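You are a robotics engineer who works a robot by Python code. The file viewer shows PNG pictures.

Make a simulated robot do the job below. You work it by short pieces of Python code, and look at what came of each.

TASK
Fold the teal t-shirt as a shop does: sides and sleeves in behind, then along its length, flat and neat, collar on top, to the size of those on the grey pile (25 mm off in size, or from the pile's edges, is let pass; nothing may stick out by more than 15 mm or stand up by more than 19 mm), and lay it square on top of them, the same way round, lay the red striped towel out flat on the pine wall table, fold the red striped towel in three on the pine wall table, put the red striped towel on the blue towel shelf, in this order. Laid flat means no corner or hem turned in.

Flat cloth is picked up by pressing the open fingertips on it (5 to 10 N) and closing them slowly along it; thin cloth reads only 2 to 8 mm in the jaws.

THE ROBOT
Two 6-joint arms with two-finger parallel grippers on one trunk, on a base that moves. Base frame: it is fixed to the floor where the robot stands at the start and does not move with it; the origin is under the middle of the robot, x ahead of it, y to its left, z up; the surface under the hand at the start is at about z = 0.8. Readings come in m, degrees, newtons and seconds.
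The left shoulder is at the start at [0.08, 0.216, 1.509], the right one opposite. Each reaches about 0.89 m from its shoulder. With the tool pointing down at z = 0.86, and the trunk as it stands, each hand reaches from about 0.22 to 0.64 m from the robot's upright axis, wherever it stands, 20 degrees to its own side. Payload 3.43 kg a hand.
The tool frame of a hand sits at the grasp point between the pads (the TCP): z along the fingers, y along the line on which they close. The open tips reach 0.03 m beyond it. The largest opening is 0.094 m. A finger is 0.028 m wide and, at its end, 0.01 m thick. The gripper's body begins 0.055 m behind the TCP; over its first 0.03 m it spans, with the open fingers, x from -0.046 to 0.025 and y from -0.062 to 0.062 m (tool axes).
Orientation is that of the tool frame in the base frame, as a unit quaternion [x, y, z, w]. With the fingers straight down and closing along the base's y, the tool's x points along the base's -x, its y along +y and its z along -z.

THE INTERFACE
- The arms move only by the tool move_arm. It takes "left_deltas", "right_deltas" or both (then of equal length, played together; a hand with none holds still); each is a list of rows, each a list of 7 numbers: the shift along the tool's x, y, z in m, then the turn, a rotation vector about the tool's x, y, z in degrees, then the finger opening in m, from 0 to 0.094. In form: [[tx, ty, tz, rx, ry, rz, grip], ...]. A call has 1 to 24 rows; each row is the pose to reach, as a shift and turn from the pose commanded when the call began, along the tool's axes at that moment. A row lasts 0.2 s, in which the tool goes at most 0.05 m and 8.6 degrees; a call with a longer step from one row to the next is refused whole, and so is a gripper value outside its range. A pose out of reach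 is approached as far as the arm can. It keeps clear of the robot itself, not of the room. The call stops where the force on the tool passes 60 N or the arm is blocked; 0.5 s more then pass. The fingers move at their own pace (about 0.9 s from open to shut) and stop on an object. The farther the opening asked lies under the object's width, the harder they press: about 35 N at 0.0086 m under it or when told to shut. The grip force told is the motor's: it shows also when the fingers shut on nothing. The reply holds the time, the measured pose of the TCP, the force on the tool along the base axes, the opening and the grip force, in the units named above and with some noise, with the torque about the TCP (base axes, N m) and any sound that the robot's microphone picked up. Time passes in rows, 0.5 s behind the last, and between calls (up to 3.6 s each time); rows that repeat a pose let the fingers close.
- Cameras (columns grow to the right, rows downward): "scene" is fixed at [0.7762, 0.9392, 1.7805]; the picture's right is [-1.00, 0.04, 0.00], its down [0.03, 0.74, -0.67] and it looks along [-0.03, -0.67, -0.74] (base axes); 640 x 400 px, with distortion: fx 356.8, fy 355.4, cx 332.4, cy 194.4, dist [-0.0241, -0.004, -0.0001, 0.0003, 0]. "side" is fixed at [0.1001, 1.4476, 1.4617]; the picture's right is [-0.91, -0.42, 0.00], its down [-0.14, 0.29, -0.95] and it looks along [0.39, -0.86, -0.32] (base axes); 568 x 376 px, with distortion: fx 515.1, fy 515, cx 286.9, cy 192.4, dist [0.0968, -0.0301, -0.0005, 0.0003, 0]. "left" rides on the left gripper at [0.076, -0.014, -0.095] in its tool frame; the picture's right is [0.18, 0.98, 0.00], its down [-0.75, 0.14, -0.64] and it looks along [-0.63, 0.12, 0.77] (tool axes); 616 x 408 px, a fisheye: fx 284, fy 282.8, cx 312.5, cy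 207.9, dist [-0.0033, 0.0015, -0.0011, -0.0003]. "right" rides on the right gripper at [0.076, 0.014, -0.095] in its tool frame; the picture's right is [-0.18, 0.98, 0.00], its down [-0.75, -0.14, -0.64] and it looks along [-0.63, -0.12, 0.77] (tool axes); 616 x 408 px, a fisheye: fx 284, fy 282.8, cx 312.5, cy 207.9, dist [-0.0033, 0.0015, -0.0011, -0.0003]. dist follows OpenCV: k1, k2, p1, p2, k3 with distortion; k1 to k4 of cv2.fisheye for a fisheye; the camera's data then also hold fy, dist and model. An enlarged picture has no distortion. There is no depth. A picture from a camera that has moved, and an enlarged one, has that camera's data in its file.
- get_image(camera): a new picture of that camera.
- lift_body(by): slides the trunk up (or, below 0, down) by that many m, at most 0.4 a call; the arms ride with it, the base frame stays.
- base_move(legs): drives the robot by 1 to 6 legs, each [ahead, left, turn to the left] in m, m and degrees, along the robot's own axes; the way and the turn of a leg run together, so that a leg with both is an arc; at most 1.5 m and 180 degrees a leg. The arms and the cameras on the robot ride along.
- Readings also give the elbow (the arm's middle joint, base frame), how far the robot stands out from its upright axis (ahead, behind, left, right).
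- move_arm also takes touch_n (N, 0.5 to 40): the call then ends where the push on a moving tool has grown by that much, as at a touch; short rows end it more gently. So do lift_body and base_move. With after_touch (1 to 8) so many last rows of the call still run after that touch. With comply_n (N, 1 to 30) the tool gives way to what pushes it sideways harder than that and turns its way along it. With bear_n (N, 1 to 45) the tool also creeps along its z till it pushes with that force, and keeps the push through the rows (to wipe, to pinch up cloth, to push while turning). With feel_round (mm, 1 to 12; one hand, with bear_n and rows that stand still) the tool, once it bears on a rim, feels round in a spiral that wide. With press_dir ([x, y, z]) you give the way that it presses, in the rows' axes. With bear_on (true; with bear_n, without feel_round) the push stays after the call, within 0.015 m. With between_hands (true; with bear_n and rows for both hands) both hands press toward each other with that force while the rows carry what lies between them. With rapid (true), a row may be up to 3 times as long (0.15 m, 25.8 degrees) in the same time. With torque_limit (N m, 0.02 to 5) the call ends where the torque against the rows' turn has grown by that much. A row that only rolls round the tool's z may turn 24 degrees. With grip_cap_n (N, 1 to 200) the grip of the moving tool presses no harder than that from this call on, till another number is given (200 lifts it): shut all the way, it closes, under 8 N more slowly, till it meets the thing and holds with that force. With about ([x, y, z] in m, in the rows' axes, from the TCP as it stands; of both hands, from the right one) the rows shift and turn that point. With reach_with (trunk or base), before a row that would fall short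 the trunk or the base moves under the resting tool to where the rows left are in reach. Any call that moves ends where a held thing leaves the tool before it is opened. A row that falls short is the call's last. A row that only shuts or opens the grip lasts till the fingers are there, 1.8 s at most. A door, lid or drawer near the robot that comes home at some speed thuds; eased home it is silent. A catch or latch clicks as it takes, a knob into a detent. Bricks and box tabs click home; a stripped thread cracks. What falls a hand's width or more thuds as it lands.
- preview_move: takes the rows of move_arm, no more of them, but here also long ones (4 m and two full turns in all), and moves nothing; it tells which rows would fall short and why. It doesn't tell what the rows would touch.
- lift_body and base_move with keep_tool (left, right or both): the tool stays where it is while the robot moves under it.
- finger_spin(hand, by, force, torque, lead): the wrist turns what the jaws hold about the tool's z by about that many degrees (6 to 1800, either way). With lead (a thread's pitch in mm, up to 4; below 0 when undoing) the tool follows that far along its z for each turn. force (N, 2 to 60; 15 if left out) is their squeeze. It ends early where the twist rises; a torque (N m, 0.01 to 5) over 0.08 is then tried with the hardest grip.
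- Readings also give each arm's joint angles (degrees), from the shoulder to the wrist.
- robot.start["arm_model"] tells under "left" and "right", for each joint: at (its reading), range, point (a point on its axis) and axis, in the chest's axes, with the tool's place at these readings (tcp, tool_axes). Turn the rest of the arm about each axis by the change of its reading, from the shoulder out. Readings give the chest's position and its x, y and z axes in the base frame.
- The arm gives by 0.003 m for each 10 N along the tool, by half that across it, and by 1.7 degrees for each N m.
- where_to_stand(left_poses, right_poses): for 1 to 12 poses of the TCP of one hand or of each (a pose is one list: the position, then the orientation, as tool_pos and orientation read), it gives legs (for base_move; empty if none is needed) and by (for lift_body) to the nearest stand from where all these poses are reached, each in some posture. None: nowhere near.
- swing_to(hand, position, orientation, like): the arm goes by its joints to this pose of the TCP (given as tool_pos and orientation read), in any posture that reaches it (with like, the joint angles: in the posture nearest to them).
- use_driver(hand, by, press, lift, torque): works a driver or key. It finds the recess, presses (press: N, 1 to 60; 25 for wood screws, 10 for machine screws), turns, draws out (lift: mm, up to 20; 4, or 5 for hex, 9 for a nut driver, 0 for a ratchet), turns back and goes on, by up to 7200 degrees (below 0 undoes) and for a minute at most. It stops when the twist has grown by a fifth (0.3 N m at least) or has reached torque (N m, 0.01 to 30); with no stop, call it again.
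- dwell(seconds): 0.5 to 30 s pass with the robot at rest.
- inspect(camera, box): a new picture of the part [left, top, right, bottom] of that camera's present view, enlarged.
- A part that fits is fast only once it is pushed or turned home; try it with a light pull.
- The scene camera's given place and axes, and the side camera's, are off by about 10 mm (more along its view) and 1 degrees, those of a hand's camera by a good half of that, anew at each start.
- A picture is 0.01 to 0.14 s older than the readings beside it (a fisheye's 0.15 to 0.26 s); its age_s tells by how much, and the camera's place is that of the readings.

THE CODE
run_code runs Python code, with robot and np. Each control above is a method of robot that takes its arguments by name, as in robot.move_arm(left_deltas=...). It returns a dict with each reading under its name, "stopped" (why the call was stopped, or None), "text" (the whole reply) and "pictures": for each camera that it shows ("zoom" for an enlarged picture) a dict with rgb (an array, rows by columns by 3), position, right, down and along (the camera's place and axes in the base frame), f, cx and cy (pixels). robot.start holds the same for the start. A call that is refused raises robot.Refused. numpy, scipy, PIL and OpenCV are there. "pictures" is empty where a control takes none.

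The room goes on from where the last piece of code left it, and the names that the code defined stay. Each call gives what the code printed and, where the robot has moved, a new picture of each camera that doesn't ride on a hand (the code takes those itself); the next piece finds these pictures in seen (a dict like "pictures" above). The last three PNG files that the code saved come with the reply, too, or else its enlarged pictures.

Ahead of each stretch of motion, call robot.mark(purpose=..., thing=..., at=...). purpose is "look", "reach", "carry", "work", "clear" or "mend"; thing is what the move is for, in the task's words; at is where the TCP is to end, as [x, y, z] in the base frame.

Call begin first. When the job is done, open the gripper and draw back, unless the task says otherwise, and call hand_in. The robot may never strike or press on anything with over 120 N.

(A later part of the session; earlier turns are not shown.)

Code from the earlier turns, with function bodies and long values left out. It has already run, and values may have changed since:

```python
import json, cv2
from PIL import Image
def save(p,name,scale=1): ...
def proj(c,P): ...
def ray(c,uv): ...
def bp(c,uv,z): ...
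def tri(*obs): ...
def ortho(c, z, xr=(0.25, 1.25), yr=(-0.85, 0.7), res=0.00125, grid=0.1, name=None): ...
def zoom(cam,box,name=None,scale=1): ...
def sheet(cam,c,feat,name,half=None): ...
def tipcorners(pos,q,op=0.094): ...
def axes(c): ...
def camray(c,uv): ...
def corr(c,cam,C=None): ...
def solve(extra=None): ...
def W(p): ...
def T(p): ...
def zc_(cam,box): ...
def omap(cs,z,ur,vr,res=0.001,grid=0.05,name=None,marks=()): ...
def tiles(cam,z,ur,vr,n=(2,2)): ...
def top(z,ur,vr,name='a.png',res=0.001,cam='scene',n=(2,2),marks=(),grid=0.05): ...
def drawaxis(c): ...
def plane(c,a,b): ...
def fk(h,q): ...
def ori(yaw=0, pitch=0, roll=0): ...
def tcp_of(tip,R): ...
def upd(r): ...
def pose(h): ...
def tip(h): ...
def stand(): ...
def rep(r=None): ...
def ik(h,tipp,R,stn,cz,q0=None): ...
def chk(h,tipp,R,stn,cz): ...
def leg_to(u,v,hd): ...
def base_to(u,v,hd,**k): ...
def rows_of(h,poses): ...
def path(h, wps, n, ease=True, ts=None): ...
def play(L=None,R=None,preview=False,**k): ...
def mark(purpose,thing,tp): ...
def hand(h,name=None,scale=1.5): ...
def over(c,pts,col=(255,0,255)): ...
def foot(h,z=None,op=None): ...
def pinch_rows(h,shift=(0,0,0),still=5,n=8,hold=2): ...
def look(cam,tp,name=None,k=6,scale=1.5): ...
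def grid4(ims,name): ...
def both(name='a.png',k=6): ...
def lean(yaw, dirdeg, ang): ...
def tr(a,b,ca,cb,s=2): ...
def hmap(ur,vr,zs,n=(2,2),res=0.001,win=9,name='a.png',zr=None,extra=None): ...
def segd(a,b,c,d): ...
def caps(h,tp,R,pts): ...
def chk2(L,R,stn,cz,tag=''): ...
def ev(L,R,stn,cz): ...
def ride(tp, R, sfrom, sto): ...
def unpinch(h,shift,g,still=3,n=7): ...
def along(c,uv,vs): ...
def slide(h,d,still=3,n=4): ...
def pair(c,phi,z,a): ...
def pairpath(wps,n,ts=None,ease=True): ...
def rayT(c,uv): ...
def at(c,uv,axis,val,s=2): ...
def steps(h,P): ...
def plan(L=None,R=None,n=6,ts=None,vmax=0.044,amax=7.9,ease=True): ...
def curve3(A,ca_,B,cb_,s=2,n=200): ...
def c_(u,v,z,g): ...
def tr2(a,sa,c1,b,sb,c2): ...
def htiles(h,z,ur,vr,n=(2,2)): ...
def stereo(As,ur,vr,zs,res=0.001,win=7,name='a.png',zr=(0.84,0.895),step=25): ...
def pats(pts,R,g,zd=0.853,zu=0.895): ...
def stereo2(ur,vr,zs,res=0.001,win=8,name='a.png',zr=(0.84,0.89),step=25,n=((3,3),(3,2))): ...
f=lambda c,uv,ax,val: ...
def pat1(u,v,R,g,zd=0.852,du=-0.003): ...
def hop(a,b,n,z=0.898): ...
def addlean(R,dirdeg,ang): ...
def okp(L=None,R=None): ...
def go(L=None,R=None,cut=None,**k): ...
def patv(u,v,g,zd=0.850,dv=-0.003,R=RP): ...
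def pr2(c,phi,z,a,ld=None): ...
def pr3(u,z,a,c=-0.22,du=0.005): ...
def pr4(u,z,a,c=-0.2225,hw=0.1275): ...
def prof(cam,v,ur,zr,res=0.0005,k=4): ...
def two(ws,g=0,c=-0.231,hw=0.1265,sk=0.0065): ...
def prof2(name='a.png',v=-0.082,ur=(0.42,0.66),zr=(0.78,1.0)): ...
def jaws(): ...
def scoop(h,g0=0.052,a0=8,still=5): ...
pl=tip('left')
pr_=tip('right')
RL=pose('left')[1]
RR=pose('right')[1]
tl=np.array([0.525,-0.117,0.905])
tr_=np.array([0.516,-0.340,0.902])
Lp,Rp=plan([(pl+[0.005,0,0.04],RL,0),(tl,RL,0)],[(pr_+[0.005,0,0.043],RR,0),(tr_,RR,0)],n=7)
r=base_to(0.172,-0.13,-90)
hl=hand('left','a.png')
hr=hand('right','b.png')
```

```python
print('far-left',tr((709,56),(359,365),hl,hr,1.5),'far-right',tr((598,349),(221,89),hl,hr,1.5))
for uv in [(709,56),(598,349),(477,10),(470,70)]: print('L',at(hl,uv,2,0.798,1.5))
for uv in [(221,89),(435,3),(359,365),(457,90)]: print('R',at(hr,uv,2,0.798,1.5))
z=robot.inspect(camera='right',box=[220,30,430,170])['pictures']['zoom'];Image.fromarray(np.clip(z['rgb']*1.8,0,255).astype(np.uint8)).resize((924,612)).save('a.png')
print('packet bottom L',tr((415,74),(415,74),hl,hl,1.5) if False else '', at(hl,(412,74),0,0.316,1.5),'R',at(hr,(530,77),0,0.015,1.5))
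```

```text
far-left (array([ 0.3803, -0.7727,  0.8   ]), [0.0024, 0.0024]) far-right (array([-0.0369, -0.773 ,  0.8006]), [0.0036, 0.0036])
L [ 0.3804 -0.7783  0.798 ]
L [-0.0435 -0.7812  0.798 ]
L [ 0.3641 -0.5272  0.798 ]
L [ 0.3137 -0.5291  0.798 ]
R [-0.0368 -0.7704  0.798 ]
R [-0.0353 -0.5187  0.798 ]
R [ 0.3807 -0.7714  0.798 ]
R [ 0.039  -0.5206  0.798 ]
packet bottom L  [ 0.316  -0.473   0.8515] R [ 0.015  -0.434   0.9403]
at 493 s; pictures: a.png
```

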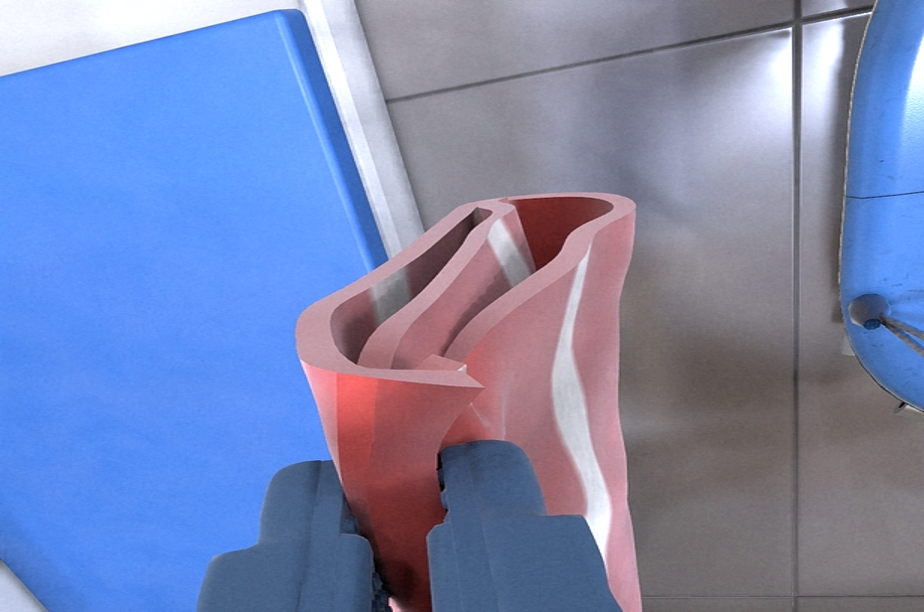

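```python
def sh(ws,c=0.172,hw=0.112):
    L=[];R=[]
    for w in ws:
        v,z,a=w[:3];g=w[3] if len(w)>3 else 0
        L.append((np.array([c+hw,v,z]),lean(-180,90,a),g));R.append((np.array([c-hw,v,z]),lean(0,90,a),g))
    return L,R
cur=stand()
for w in [(-0.60,1.005,24),(-0.716,0.962,30),(-0.66,0.895,44),(-0.575,0.822,60),(-0.53,0.824,60),(-0.49,0.86,50)]:
    L,R=sh([w]);chk2(L[0],R[0],cur,1.504,str(w))
mark('carry','red striped towel',(0.284,-0.575,0.822))
L,R=sh([(-0.59,1.008,23),(-0.685,0.992,28),(-0.714,0.966,30)])
Lp,Rp=plan(L,R,n=13);r=go(Lp,Rp)
hl=hand('left','a.png');hr=hand('right','b.png');z=look('scene',(0.2,-0.68,0.86),'c.png',k=5,scale=1.5)
```

```text
(-0.6, 1.005, 24) err 0.0 0.0 gap 0.124 (1, 1) [-18  -5 117  -8 -88 -72] [-20  -4 115  -8 -88 -72] elb z 1.14 1.14
(-0.716, 0.962, 30) err 0.0 0.0 gap 0.124 (1, 1) [-14   7  92  -8 -70 -75] [-16   9  91  -8 -70 -74] elb z 1.15 1.15
(-0.66, 0.895, 44) err 0.0 0.0 gap 0.124 (1, 1) [-18  -7  90 -20 -42 -61] [-21  -5  88 -20 -42 -60] elb z 1.14 1.14
(-0.575, 0.822, 60) err 0.0 0.0 gap 0.124 (1, 1) [-31 -14  71 -88 -27  15] [-33 -13  70 -87 -27  14] elb z 1.14 1.14
(-0.53, 0.824, 60) err 0.0 0.0 gap 0.124 (1, 1) [-40 -20  76 -85 -35  18] [-41 -19  75 -85 -34  17] elb z 1.15 1.15
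(-0.49, 0.86, 50) err 0.0 0.0 gap 0.124 (1, 1) [-44 -28  95 -54 -42 -11] [-45 -27  95 -54 -42 -12] elb z 1.17 1.16
every row is in reach
left tip [ 0.2836 -0.714   0.9661] z [ 0.   -0.5  -0.87] open 0.0073 gf 30.5 F [-0.9, -1.3, 2.3] q [-13.7, 6.7, 0.0, 93.9, -7.8, -71.8, -74.5]
right tip [ 0.0597 -0.7144  0.9666] z [ 0.   -0.5  -0.87] open 0.0107 gf 28.5 F [1.4, -1.6, -0.9] q [-16.2, 8.0, 0.0, 92.2, -7.9, -71.4, -74.0]
stand [  0.171  -0.126 -91.   ] chest z 1.5041 t 496.8
at 497 s; pictures: scene, side, a.png, b.png, c.png
```

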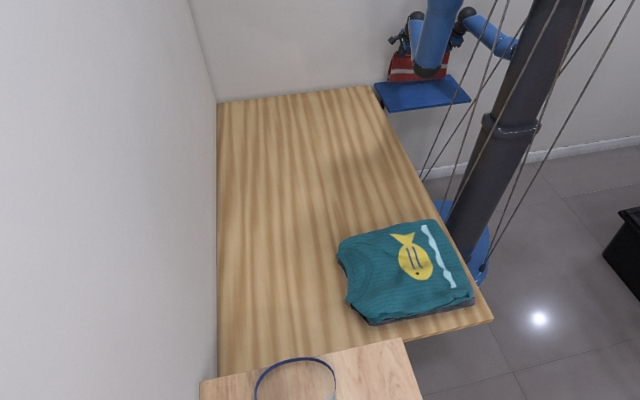

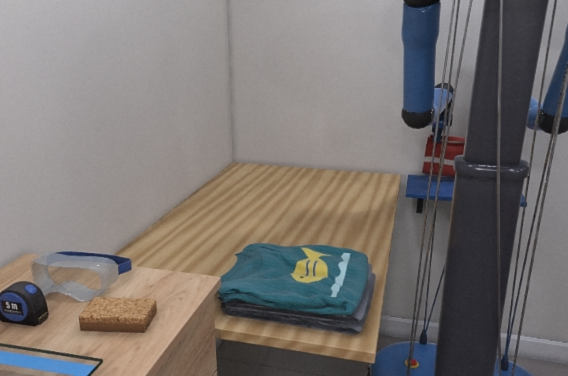

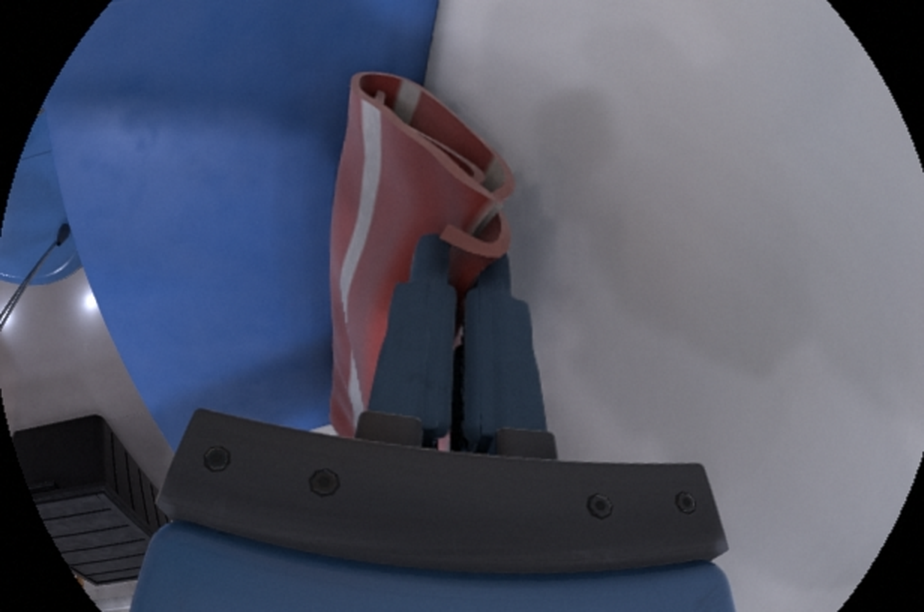

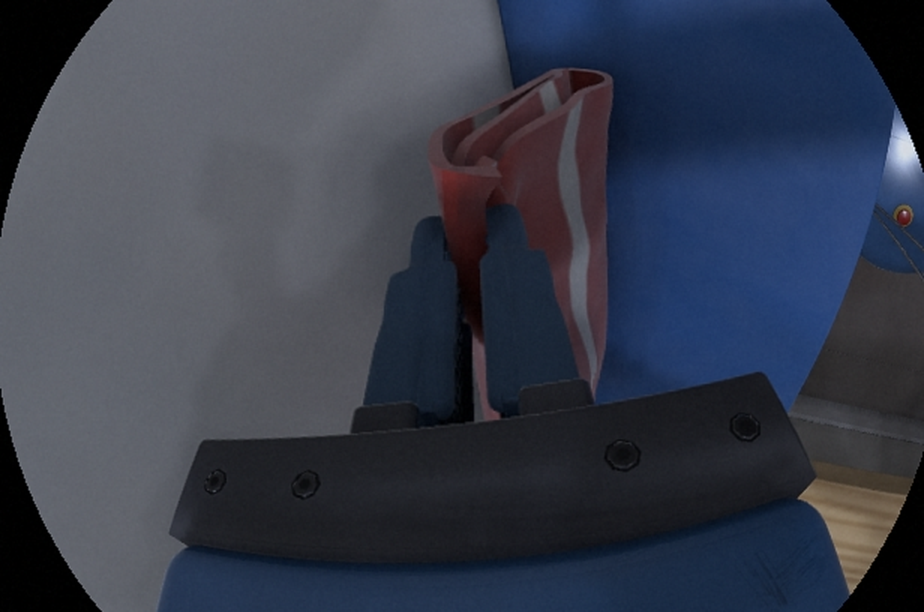

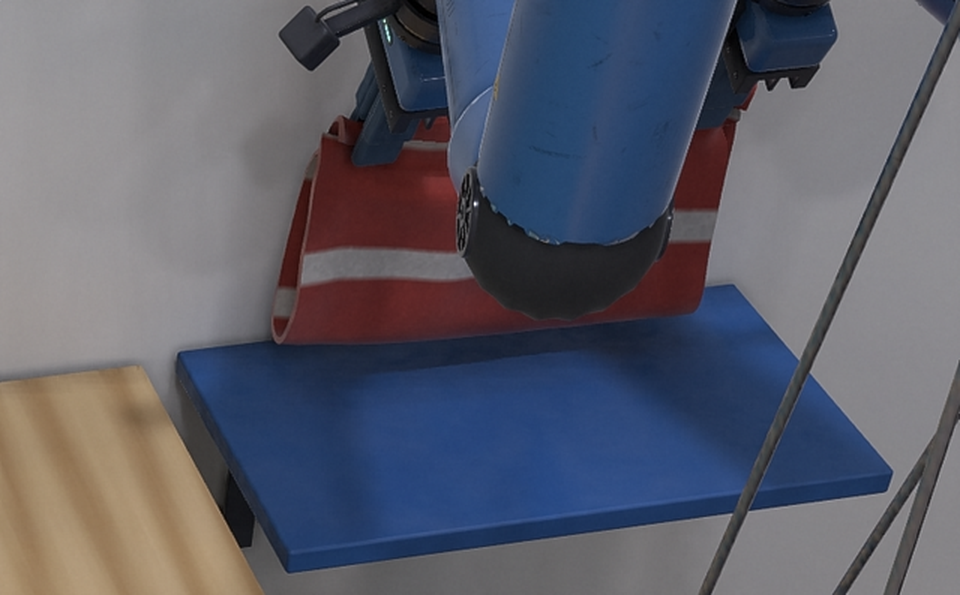

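```python
print('bottom-left',tr((368,73),(281,343),hl,z,1.5))
print('bottom-right',tr((598,73),(697,312),hr,z,1.5))
print('shelf corners scene',at(z,(178,352),2,0.8,1.5),at(z,(733,284),2,0.8,1.5),at(z,(288,552),2,0.8,1.5),at(z,(892,472),2,0.8,1.5))
print('back edge',at(hl,(432,40),2,0.8,1.5),at(hr,(506,40),2,0.8,1.5),'front',at(hl,(80,265),2,0.8,1.5),at(hr,(862,258),2,0.8,1.5))
```

```text
bottom-left (array([ 0.3242, -0.7247,  0.8235]), [0.0004, 0.0004])
bottom-right (array([ 0.0297, -0.7031,  0.8222]), [0.0022, 0.0022])
shelf corners scene [ 0.3826 -0.7667  0.8   ] [-0.0337 -0.7651  0.8   ] [ 0.3832 -0.523   0.8   ] [-0.0335 -0.5203  0.8   ]
back edge [ 0.3462 -0.7736  0.8   ] [ 0.01   -0.7686  0.8   ] front [ 0.215  -0.5248  0.8   ] [ 0.135  -0.5205  0.8   ]
at 497 s; pictures: none, as the robot has not moved
```

```python
L,R=sh([(-0.728,0.951,32),(-0.718,0.936,34),(-0.689,0.917,38),(-0.653,0.887,43),(-0.619,0.855,48),(-0.598,0.834,51),(-0.590,0.823,52)])
for k,d in enumerate([-0.005,-0.005,-0.004,-0.003,-0.001,0,0]): R[k][0][1]+=d
Lp,Rp=plan(L,R,n=16,ts=[0.17,0.28,0.42,0.6,0.78,0.92,1.0]);r=go(Lp,Rp)
hl=hand('left','a.png');hr=hand('right','b.png');z=look('scene',(0.2,-0.66,0.83),'c.png',k=5,scale=1.5)
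```

```text
every row is in reach
left tip [ 0.2841 -0.5905  0.8223] z [-0.01 -0.79 -0.61] open 0.0071 gf 29.9 F [-0.3, -1.8, 1.4] q [-26.2, -13.7, 0.0, 76.6, -58.3, -24.9, -17.1]
right tip [ 0.0595 -0.5904  0.8226] z [ 0.   -0.79 -0.61] open 0.0107 gf 28.4 F [1.9, -3.2, -0.5] q [-28.8, -12.4, 0.0, 75.6, -57.7, -25.6, -17.4]
stand [  0.171  -0.126 -91.   ] chest z 1.5041 t 500.4
at 501 s; pictures: scene, side, a.png, b.png, c.png
```

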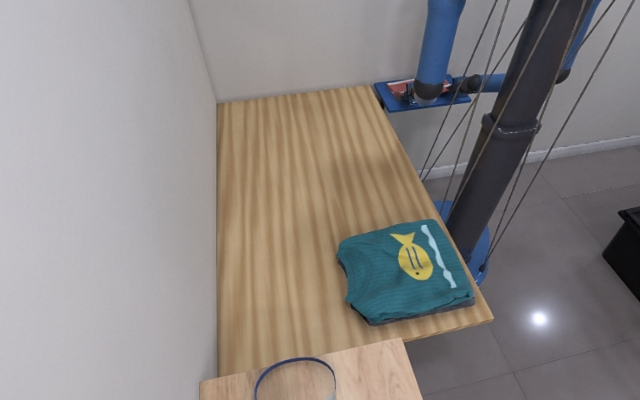

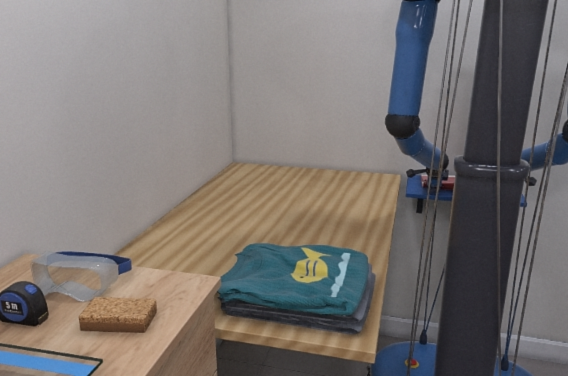

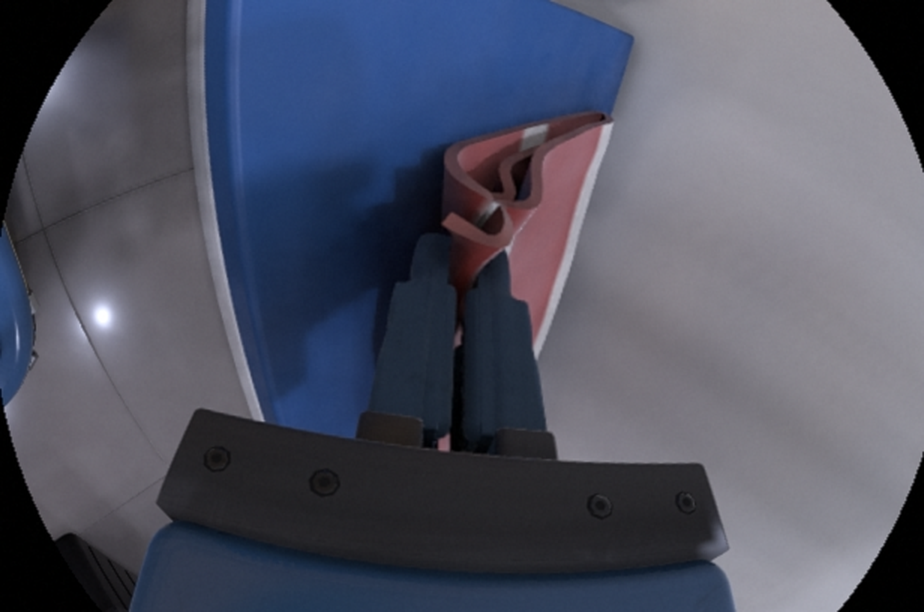

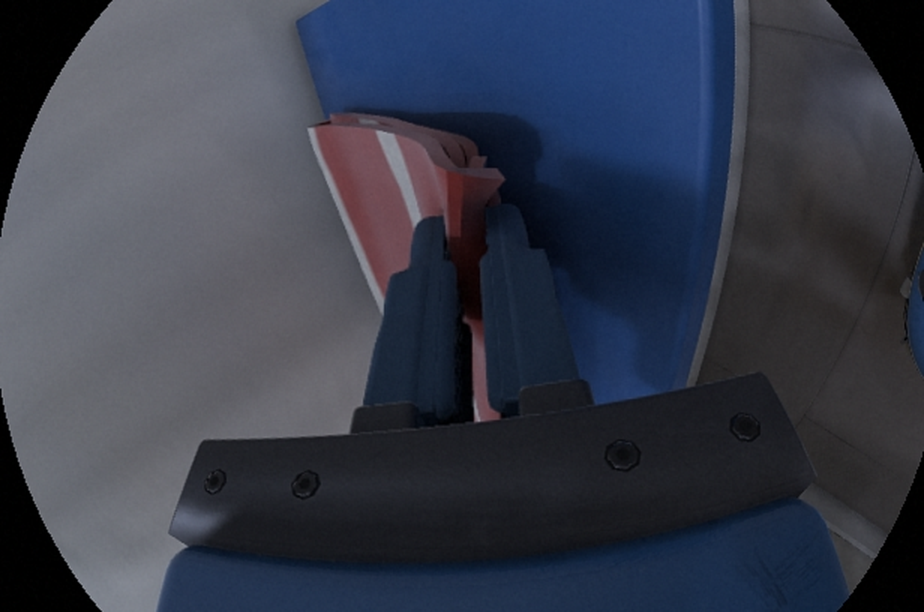

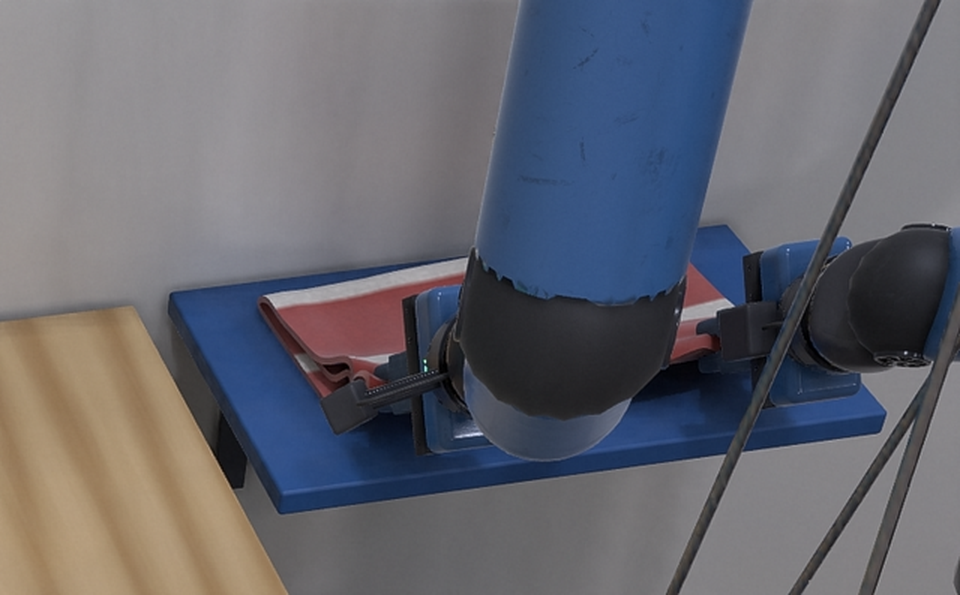

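```python
print('far-left',tr((611,119),(259,299),hl,z,1.5), at(z,(259,299),2,0.812,1.5),at(z,(465,258),2,0.818,1.5),at(hl,(611,119),2,0.812,1.5))
print('far-right',at(hr,(309,127),2,0.818,1.5),at(hr,(331,117),2,0.803,1.5))
print('left bottom bend',at(hl,(447,152),2,0.803,1.5),'right',at(hr,(470,140),2,0.803,1.5))
a=robot.inspect(camera='left',box=[270,55,430,185])['pictures']['zoom']['rgb'];b=robot.inspect(camera='right',box=[190,55,350,185])['pictures']['zoom']['rgb']
Image.fromarray(np.hstack([np.clip(a*1.3,0,255),np.clip(b*1.5,0,255)]).astype(np.uint8)).save('a.png')
```

```text
far-left (array([ 0.3312, -0.722 ,  0.8167]), [0.0033, 0.0033]) [ 0.3322 -0.7262  0.812 ] [ 0.1798 -0.7354  0.818 ] [ 0.3249 -0.744   0.812 ]
far-right [ 0.031  -0.7445  0.818 ] [ 0.0304 -0.7436  0.803 ]
left bottom bend [ 0.3179 -0.6015  0.803 ] right [ 0.0318 -0.6055  0.803 ]
at 501 s; pictures: a.png
```

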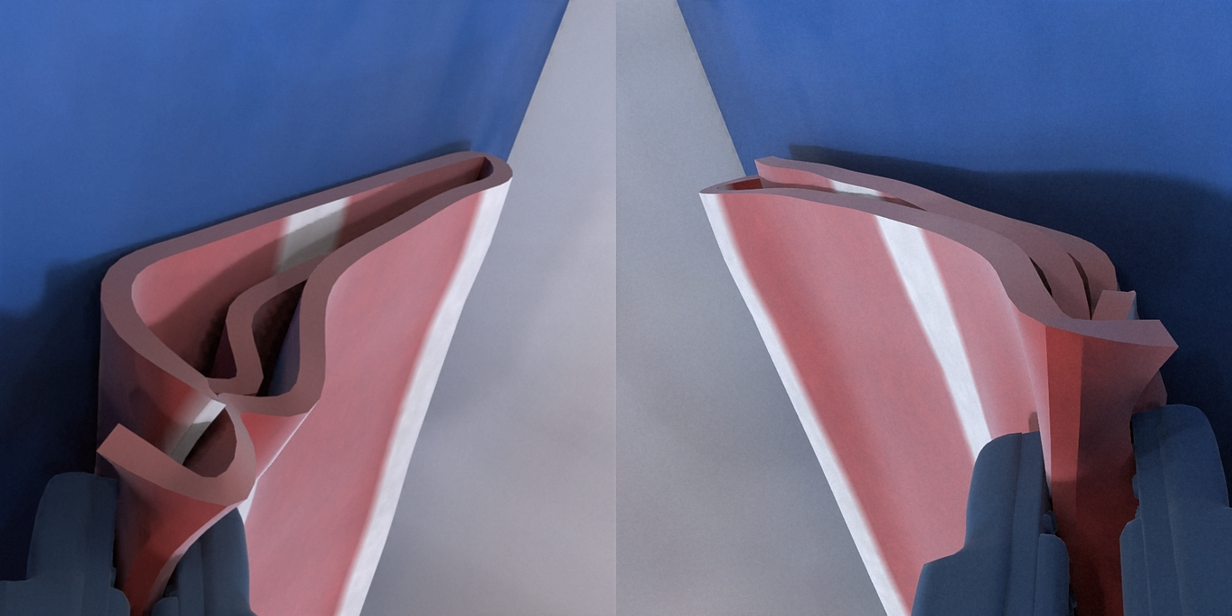

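```python
ws=[(-0.585,0.8215,54),(-0.581,0.821,56),(-0.579,0.822,56,0.012),(-0.579,0.825,56,0.03),(-0.578,0.8255,56,0.03),(-0.570,0.826,56,0.03),(-0.556,0.827,56,0.03),(-0.538,0.829,56,0.03),(-0.518,0.835,54,0.034),(-0.497,0.85,50,0.04),(-0.478,0.875,44,0.046),(-0.462,0.905,37,0.05),(-0.452,0.93,31,0.05),(-0.447,0.945,27,0.05)]
L,R=sh(ws)
for k in range(7): R[k][0][1]-=0.003
if okp(L,R):
    r=play(L[:4],R[:4])
    mark('clear','red striped towel',(0.284,-0.447,0.945))
    r=play(L[4:],R[4:])
    hl=hand('left','a.png');hr=hand('right','b.png');z=look('scene',(0.2,-0.66,0.83),'c.png',k=5,scale=1.5)
```

```text
every row is in reach
left tip [ 0.2852 -0.5789  0.8249] z [ 0.   -0.83 -0.56] open 0.0302 gf 0.0 F [1.3, -1.2, -0.7] q [-28.9, -15.3, 0.0, 76.0, -71.0, -25.9, -2.9]
right tip [ 0.0595 -0.5821  0.8244] z [-0.   -0.83 -0.56] open 0.0298 gf 0.1 F [-1.0, -3.8, -1.5] q [-31.2, -13.4, 0.0, 74.5, -70.5, -26.2, -3.2]
stand [  0.171  -0.126 -91.   ] chest z 1.5041 t 501.8
left tip [ 0.2827 -0.4463  0.9453] z [-0.   -0.45 -0.89] open 0.0504 gf 0.1 F [1.1, -0.8, 1.2] q [-37.4, -31.3, 0.0, 124.3, -17.1, -71.8, -49.5]
right tip [ 0.0609 -0.4463  0.945 ] z [-0.   -0.46 -0.89] open 0.0498 gf 0.1 F [0.0, -1.6, -1.8] q [-39.9, -29.6, 0.0, 123.3, -17.6, -72.7, -49.1]
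stand [  0.171  -0.126 -91.   ] chest z 1.5041 t 504.4
at 504 s; pictures: scene, side, a.png, b.png, c.png
```

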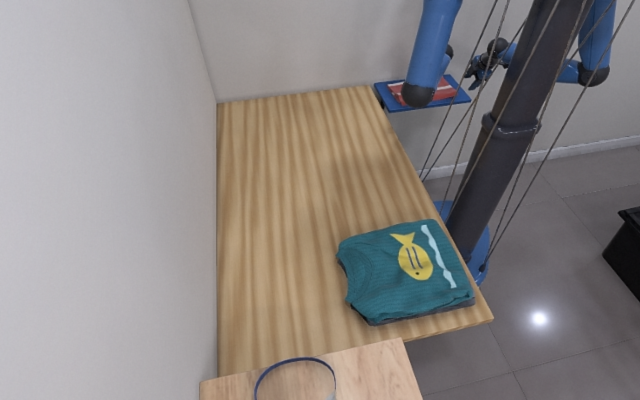

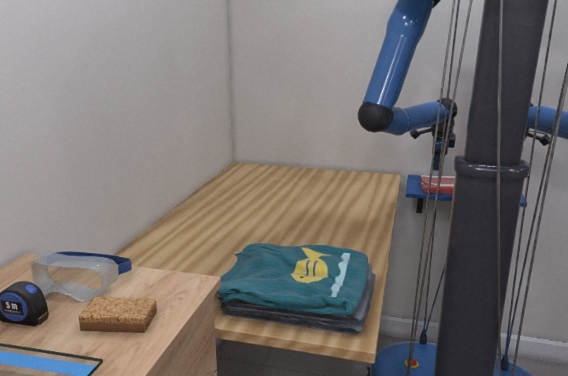

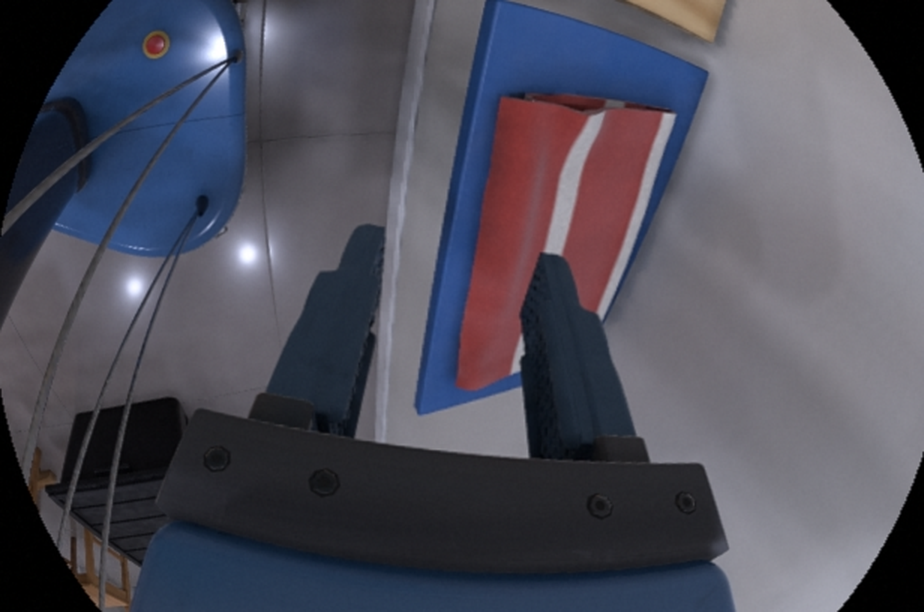

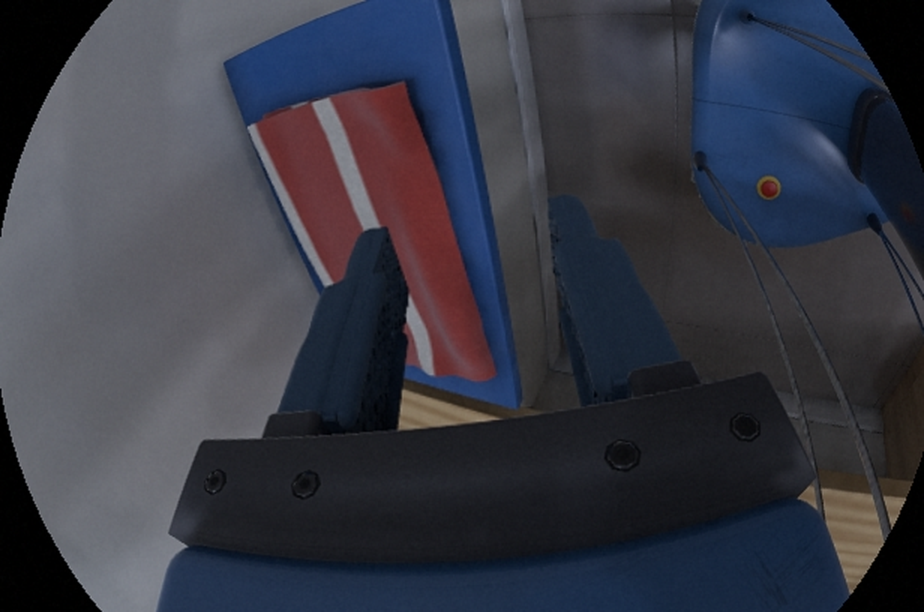

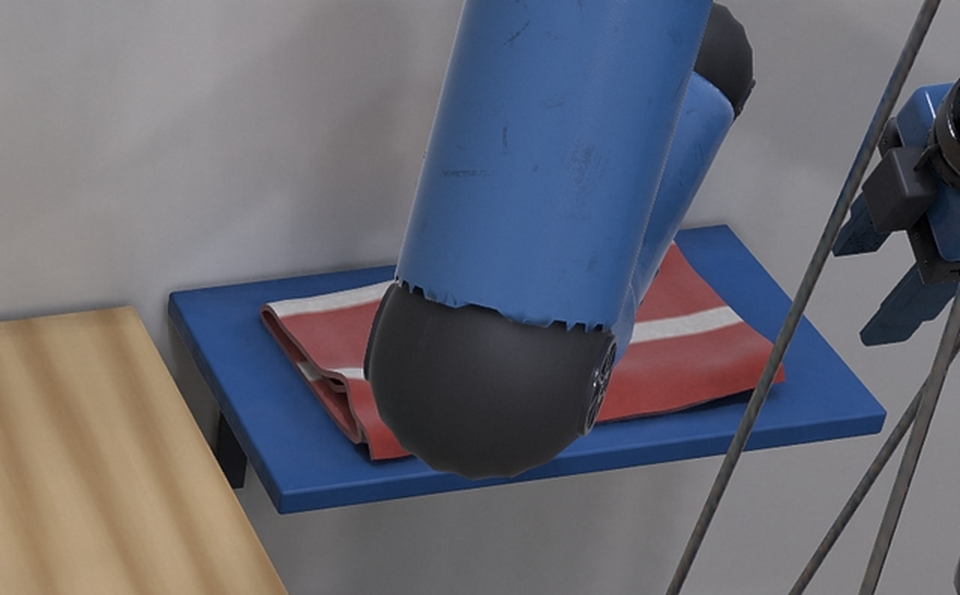

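```python
zl=zc_('left',[290,30,480,156]);zr=zc_('right',[140,30,330,156])
Image.fromarray(np.vstack([np.clip(zl['rgb']*1.25,0,255),np.clip(zr['rgb']*1.7,0,255)]).astype(np.uint8)).resize((924,1224)).save('a.png')
zs=look('scene',(0.29,-0.63,0.82),'b.png',k=10,scale=1.5)
zd=look('side',(0.27,-0.6,0.82),'c.png',k=9,scale=1.6)
print('near-left',tr((500,97),(496,377),hl,hr,1.5),'near-right',tr((457,387),(405,82),hl,hr,1.5))
print('near-left z',at(hl,(500,97),2,0.805,1.5),'far-left',at(hl,(676,114),2,0.817,1.5),'far-right',at(hr,(248,126),2,0.818,1.5),'near-right',at(hr,(405,82),2,0.816,1.5))
print(at(z,(371,459),2,0.803,1.5),at(z,(262,305),2,0.815,1.5),at(z,(786,380),2,0.815,1.5))
```

```text
near-left (array([ 0.3146, -0.5374,  0.8096]), [0.0011, 0.0011]) near-right (array([ 0.0255, -0.5539,  0.817 ]), [0.0037, 0.0037])
near-left z [ 0.3136 -0.5417  0.805 ] far-left [ 0.3297 -0.7224  0.817 ] far-right [ 0.0319 -0.737   0.818 ] near-right [ 0.0253 -0.55    0.816 ]
[ 0.316  -0.5416  0.803 ] [ 0.3344 -0.7138  0.815 ] [ 0.0271 -0.5498  0.815 ]
at 504 s; pictures: a.png, b.png, c.png
```

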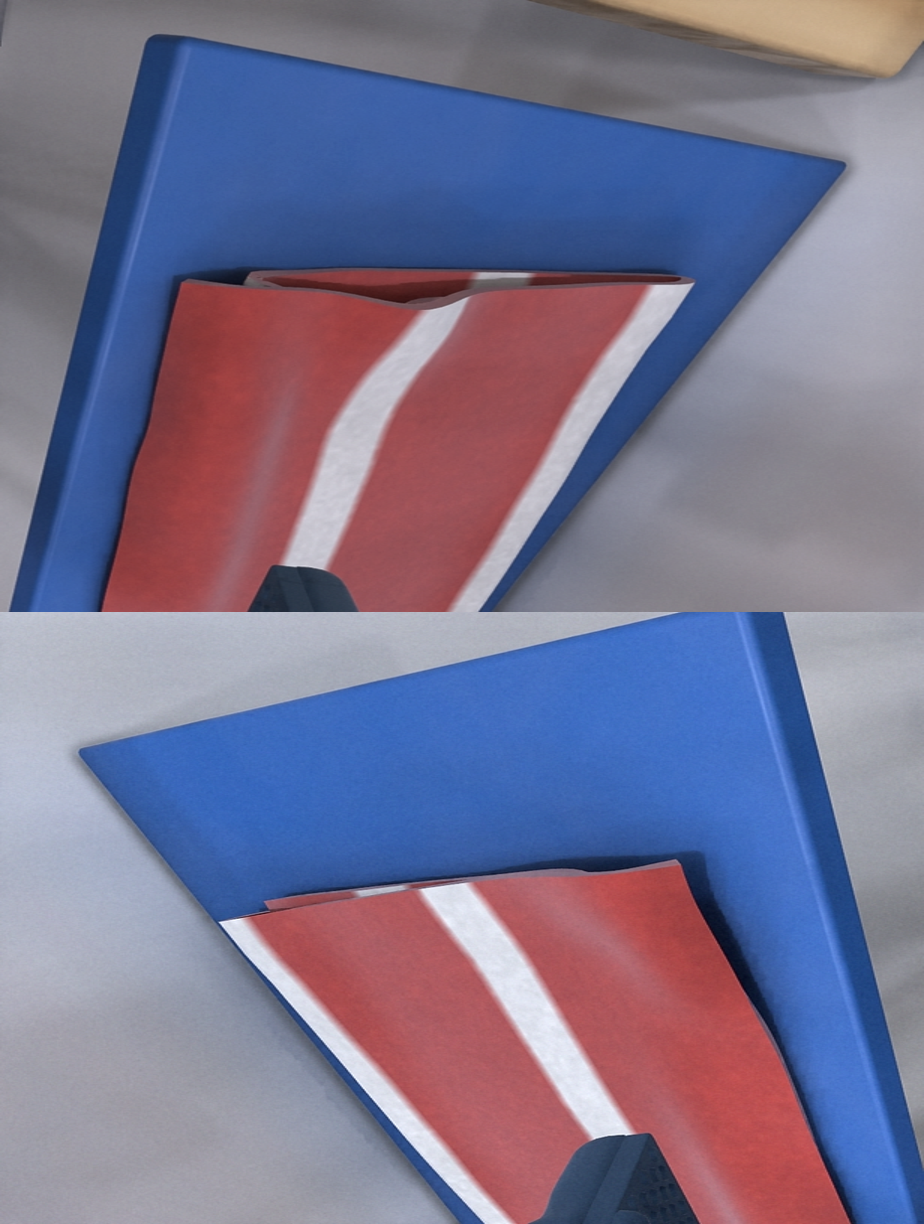

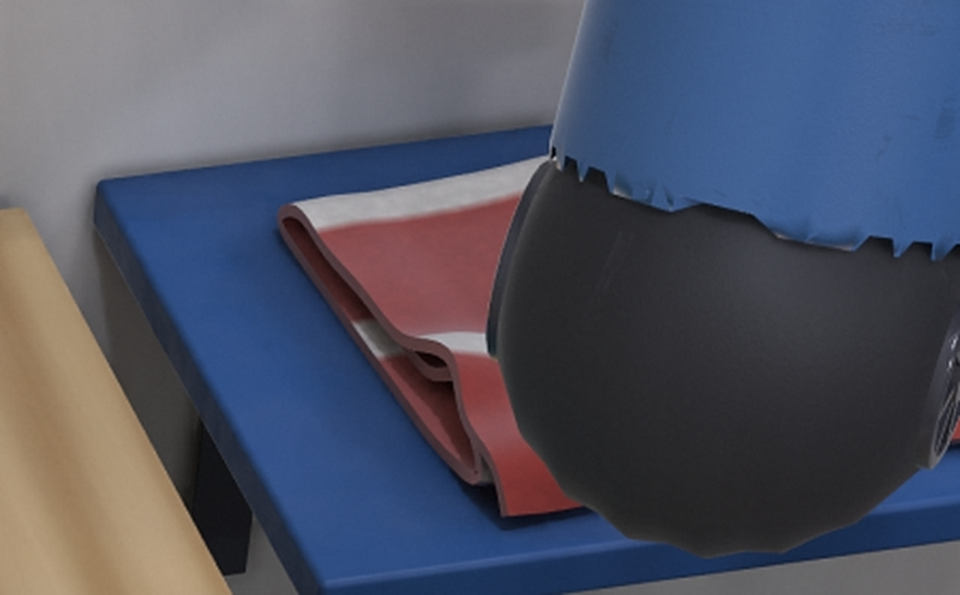

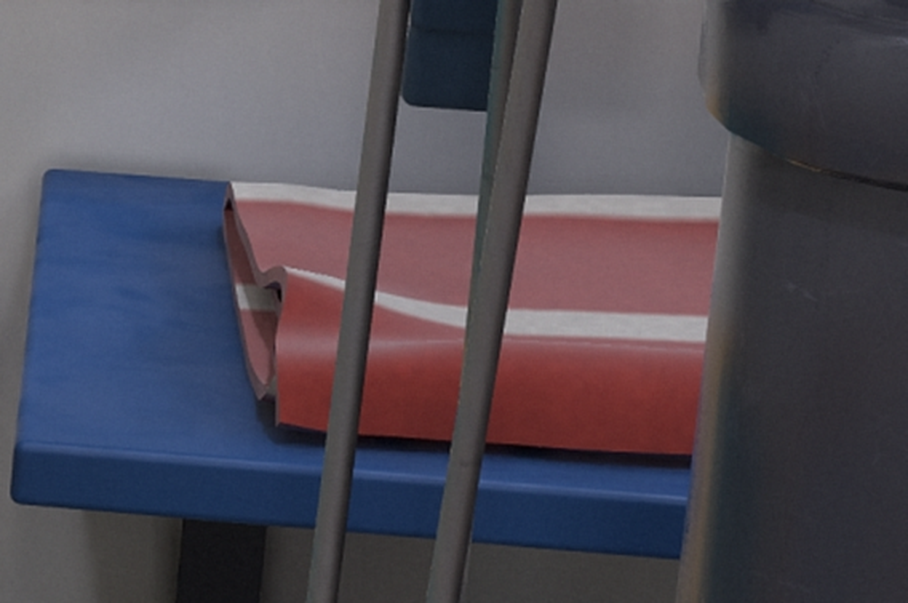

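```python
def trz(pts):
    P,e=tri(*pts);return np.round(T(P),4),e
print(zl['rgb'].shape,zs['rgb'].shape,zd['rgb'].shape)
print('hump',trz([(zl,np.array([420,309])/1.5),(zs,np.array([452,352])/1.5),(zd,np.array([286,269])/1.6)]))
print('hump2',trz([(zs,np.array([452,352])/1.5),(zd,np.array([286,269])/1.6)]),trz([(zl,np.array([420,309])/1.5),(zd,np.array([286,269])/1.6)]))
print('far-left top',trz([(zl,np.array([693,284])/1.5),(zs,np.array([293,204])/1.5),(zd,np.array([231,183])/1.6)]))
print('near spine left',trz([(zl,np.array([249,276])/1.5),(zs,np.array([474,481])/1.5),(zd,np.array([261,398])/1.6)]))
print('hem corner',trz([(zl,np.array([182,281])/1.5),(zs,np.array([504,516])/1.5),(zd,np.array([279,424])/1.6)]))
print('stripe far edge at left rim',trz([(zl,np.array([469,295])/1.5),(zs,np.array([415,337])/1.5)]))
a=robot.inspect(camera='left',box=[290,130,440,275])['pictures']['zoom'];b=robot.inspect(camera='right',box=[200,140,350,270])['pictures']['zoom']
Image.fromarray(np.hstack([np.clip(a['rgb']*1.3,0,255),np.clip(b['rgb']*1.7,0,255)]).astype(np.uint8)).resize((1848,612)).save('a.png')
```

```text
(616, 616, 3) (397, 640, 3) (377, 568, 3)
hump (array([ 0.3305, -0.5766,  0.8383]), [0.0179, 0.0061, 0.0135])
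hump2 (array([ 0.3169, -0.5968,  0.8284]), [0.0001, 0.0001]) (array([ 0.3325, -0.5851,  0.8308]), [0.0153, 0.0153])
far-left top (array([ 0.3465, -0.6777,  0.8307]), [0.0174, 0.0068, 0.0154])
near spine left (array([ 0.3312, -0.5459,  0.8119]), [0.0155, 0.0062, 0.0103])
hem corner (array([ 0.3271, -0.5294,  0.81  ]), [0.0164, 0.0063, 0.0106])
stripe far edge at left rim (array([ 0.3523, -0.5547,  0.869 ]), [0.0044, 0.0044])
at 504 s; pictures: a.png
```

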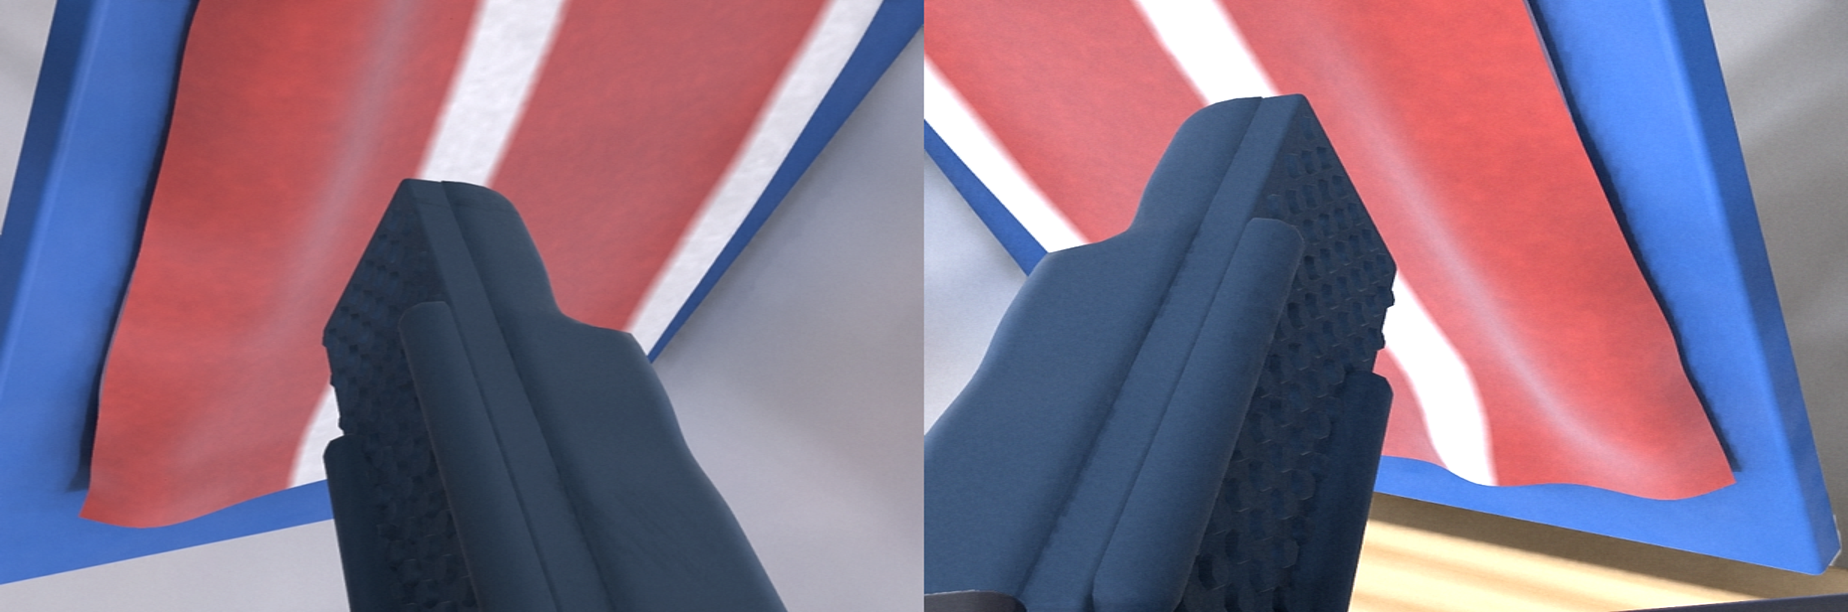

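```python
fl=lambda x,y:np.array([x/1.5,y*616/612])
print('hump',trz([(zl,fl(420,309)),(zs,np.array([452,352])/1.5),(zd,np.array([286,269])/1.6)]))
print('far-left top',trz([(zl,fl(693,284)),(zs,np.array([293,204])/1.5),(zd,np.array([231,183])/1.6)]))
print('near spine left',trz([(zl,fl(249,276)),(zs,np.array([474,481])/1.5),(zd,np.array([261,398])/1.6)]))
print('hem corner',trz([(zl,fl(182,281)),(zs,np.array([504,516])/1.5),(zd,np.array([279,424])/1.6)]))
# plane sweep between the two hand cameras and the scene camera for the top's height along stripe and near ridge
def samp(c,P):
    return np.array([proj(c,W(p)) for p in P])
zl2=zc_('left',[290,45,480,235]);zr2=zc_('right',[140,45,330,235])
save(zl2,'a.png',1.5);save(zr2,'b.png',1.5)
im=omap([zl2],0.818,(0.0,0.38),(-0.78,-0.5),0.0005,0.02,'c.png',())
```

```text
hump (array([ 0.3151, -0.6031,  0.8263]), [0.0021, 0.002, 0.0016])
far-left top (array([ 0.3296, -0.7208,  0.8141]), [0.0037, 0.0031, 0.0016])
near spine left (array([ 0.3187, -0.5622,  0.8036]), [0.0022, 0.0011, 0.0023])
hem corner (array([ 0.3148, -0.5432,  0.8027]), [0.0017, 0.0012, 0.0016])
at 504 s; pictures: a.png, b.png, c.png
```

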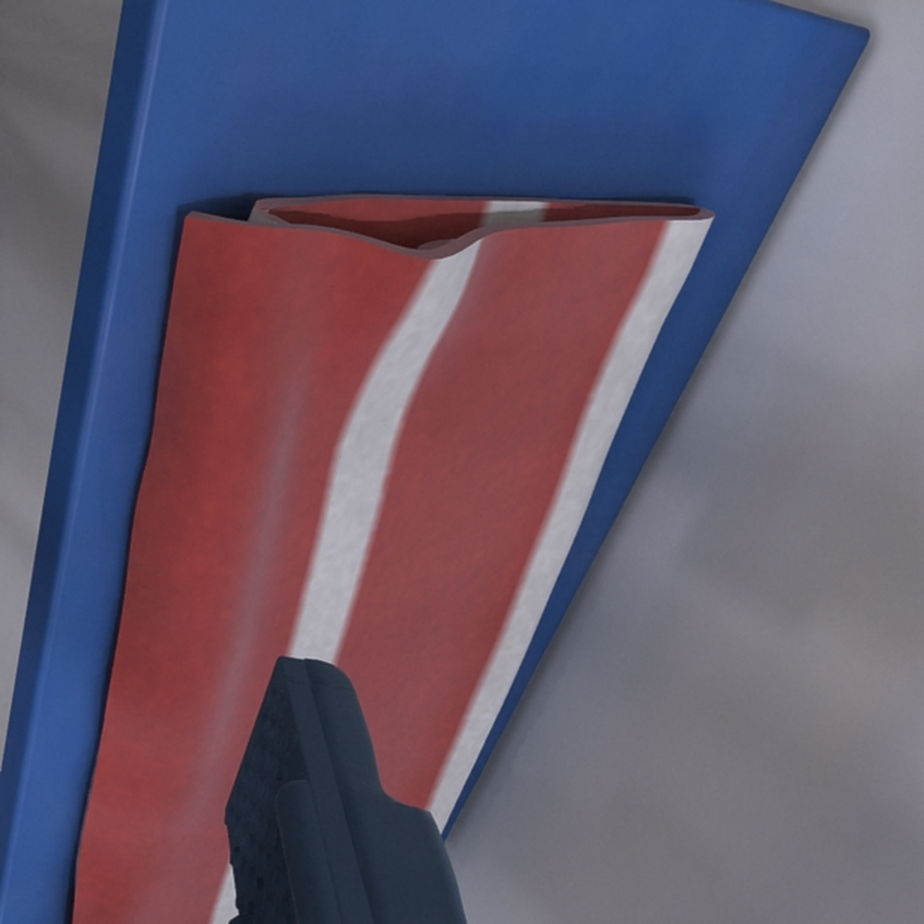

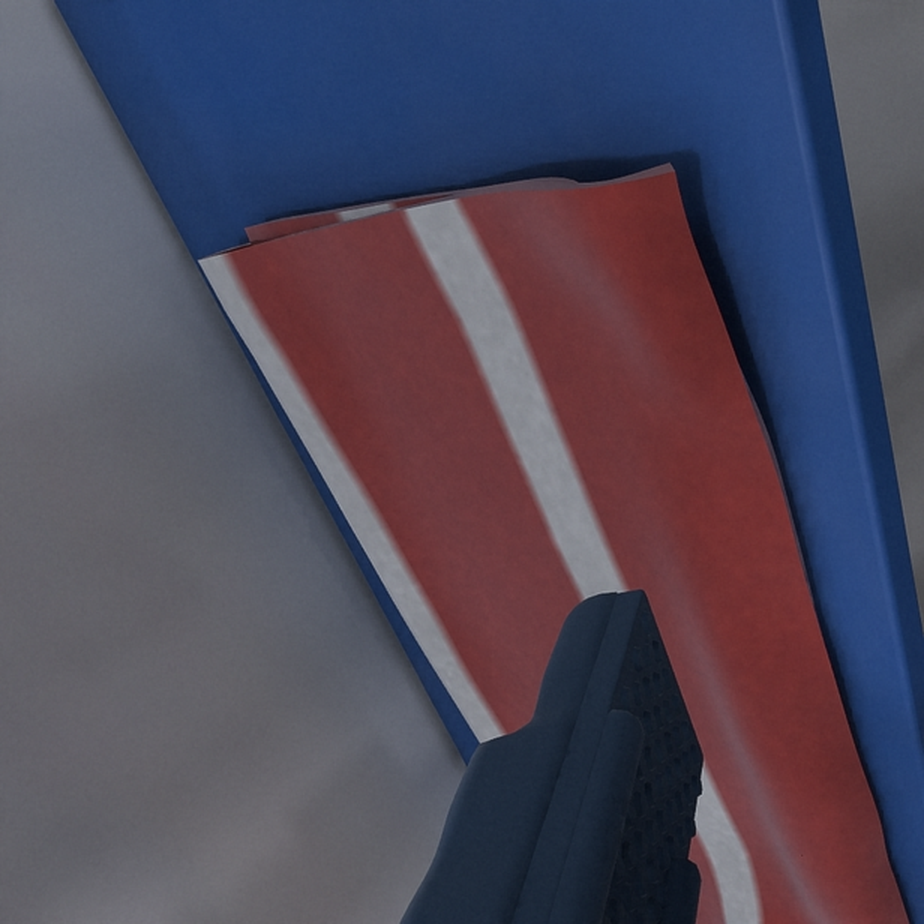

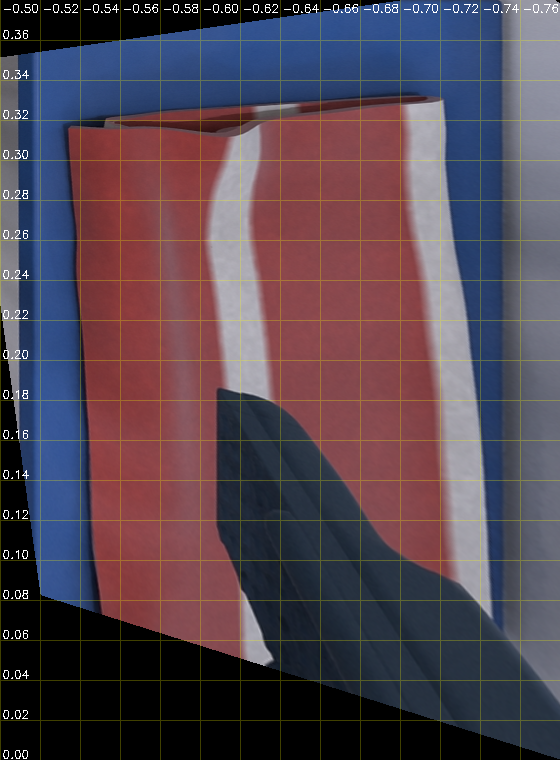

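```python
im=top(0.862,(0.40,0.88),(0.10,0.52),'a.png',res=0.0007)
z=look('side',(0.63,0.3,0.84),'b.png',k=3,scale=1.8)
out=[]
for cam in('scene','side'):
    a=robot.start['pictures'][cam]['rgb'];b=robot.get_image(camera=cam)['pictures'][cam]['rgb']
    out.append(np.hstack([cv2.resize(a,(760,480)),cv2.resize(b,(760,480))]))
Image.fromarray(np.vstack(out)).save('c.png')
rep()
```

```text
left tip [ 0.2827 -0.4463  0.9453] z [-0.   -0.45 -0.89] open 0.0504 gf 0.1 F [1.1, -0.8, 1.2] q [-37.4, -31.3, 0.0, 124.3, -17.1, -71.8, -49.5]
right tip [ 0.0609 -0.4463  0.945 ] z [-0.   -0.46 -0.89] open 0.0498 gf 0.1 F [0.0, -1.6, -1.8] q [-39.9, -29.6, 0.0, 123.3, -17.6, -72.7, -49.1]
stand [  0.171  -0.126 -91.   ] chest z 1.5041 t 504.4
at 504 s; pictures: a.png, b.png, c.png
```

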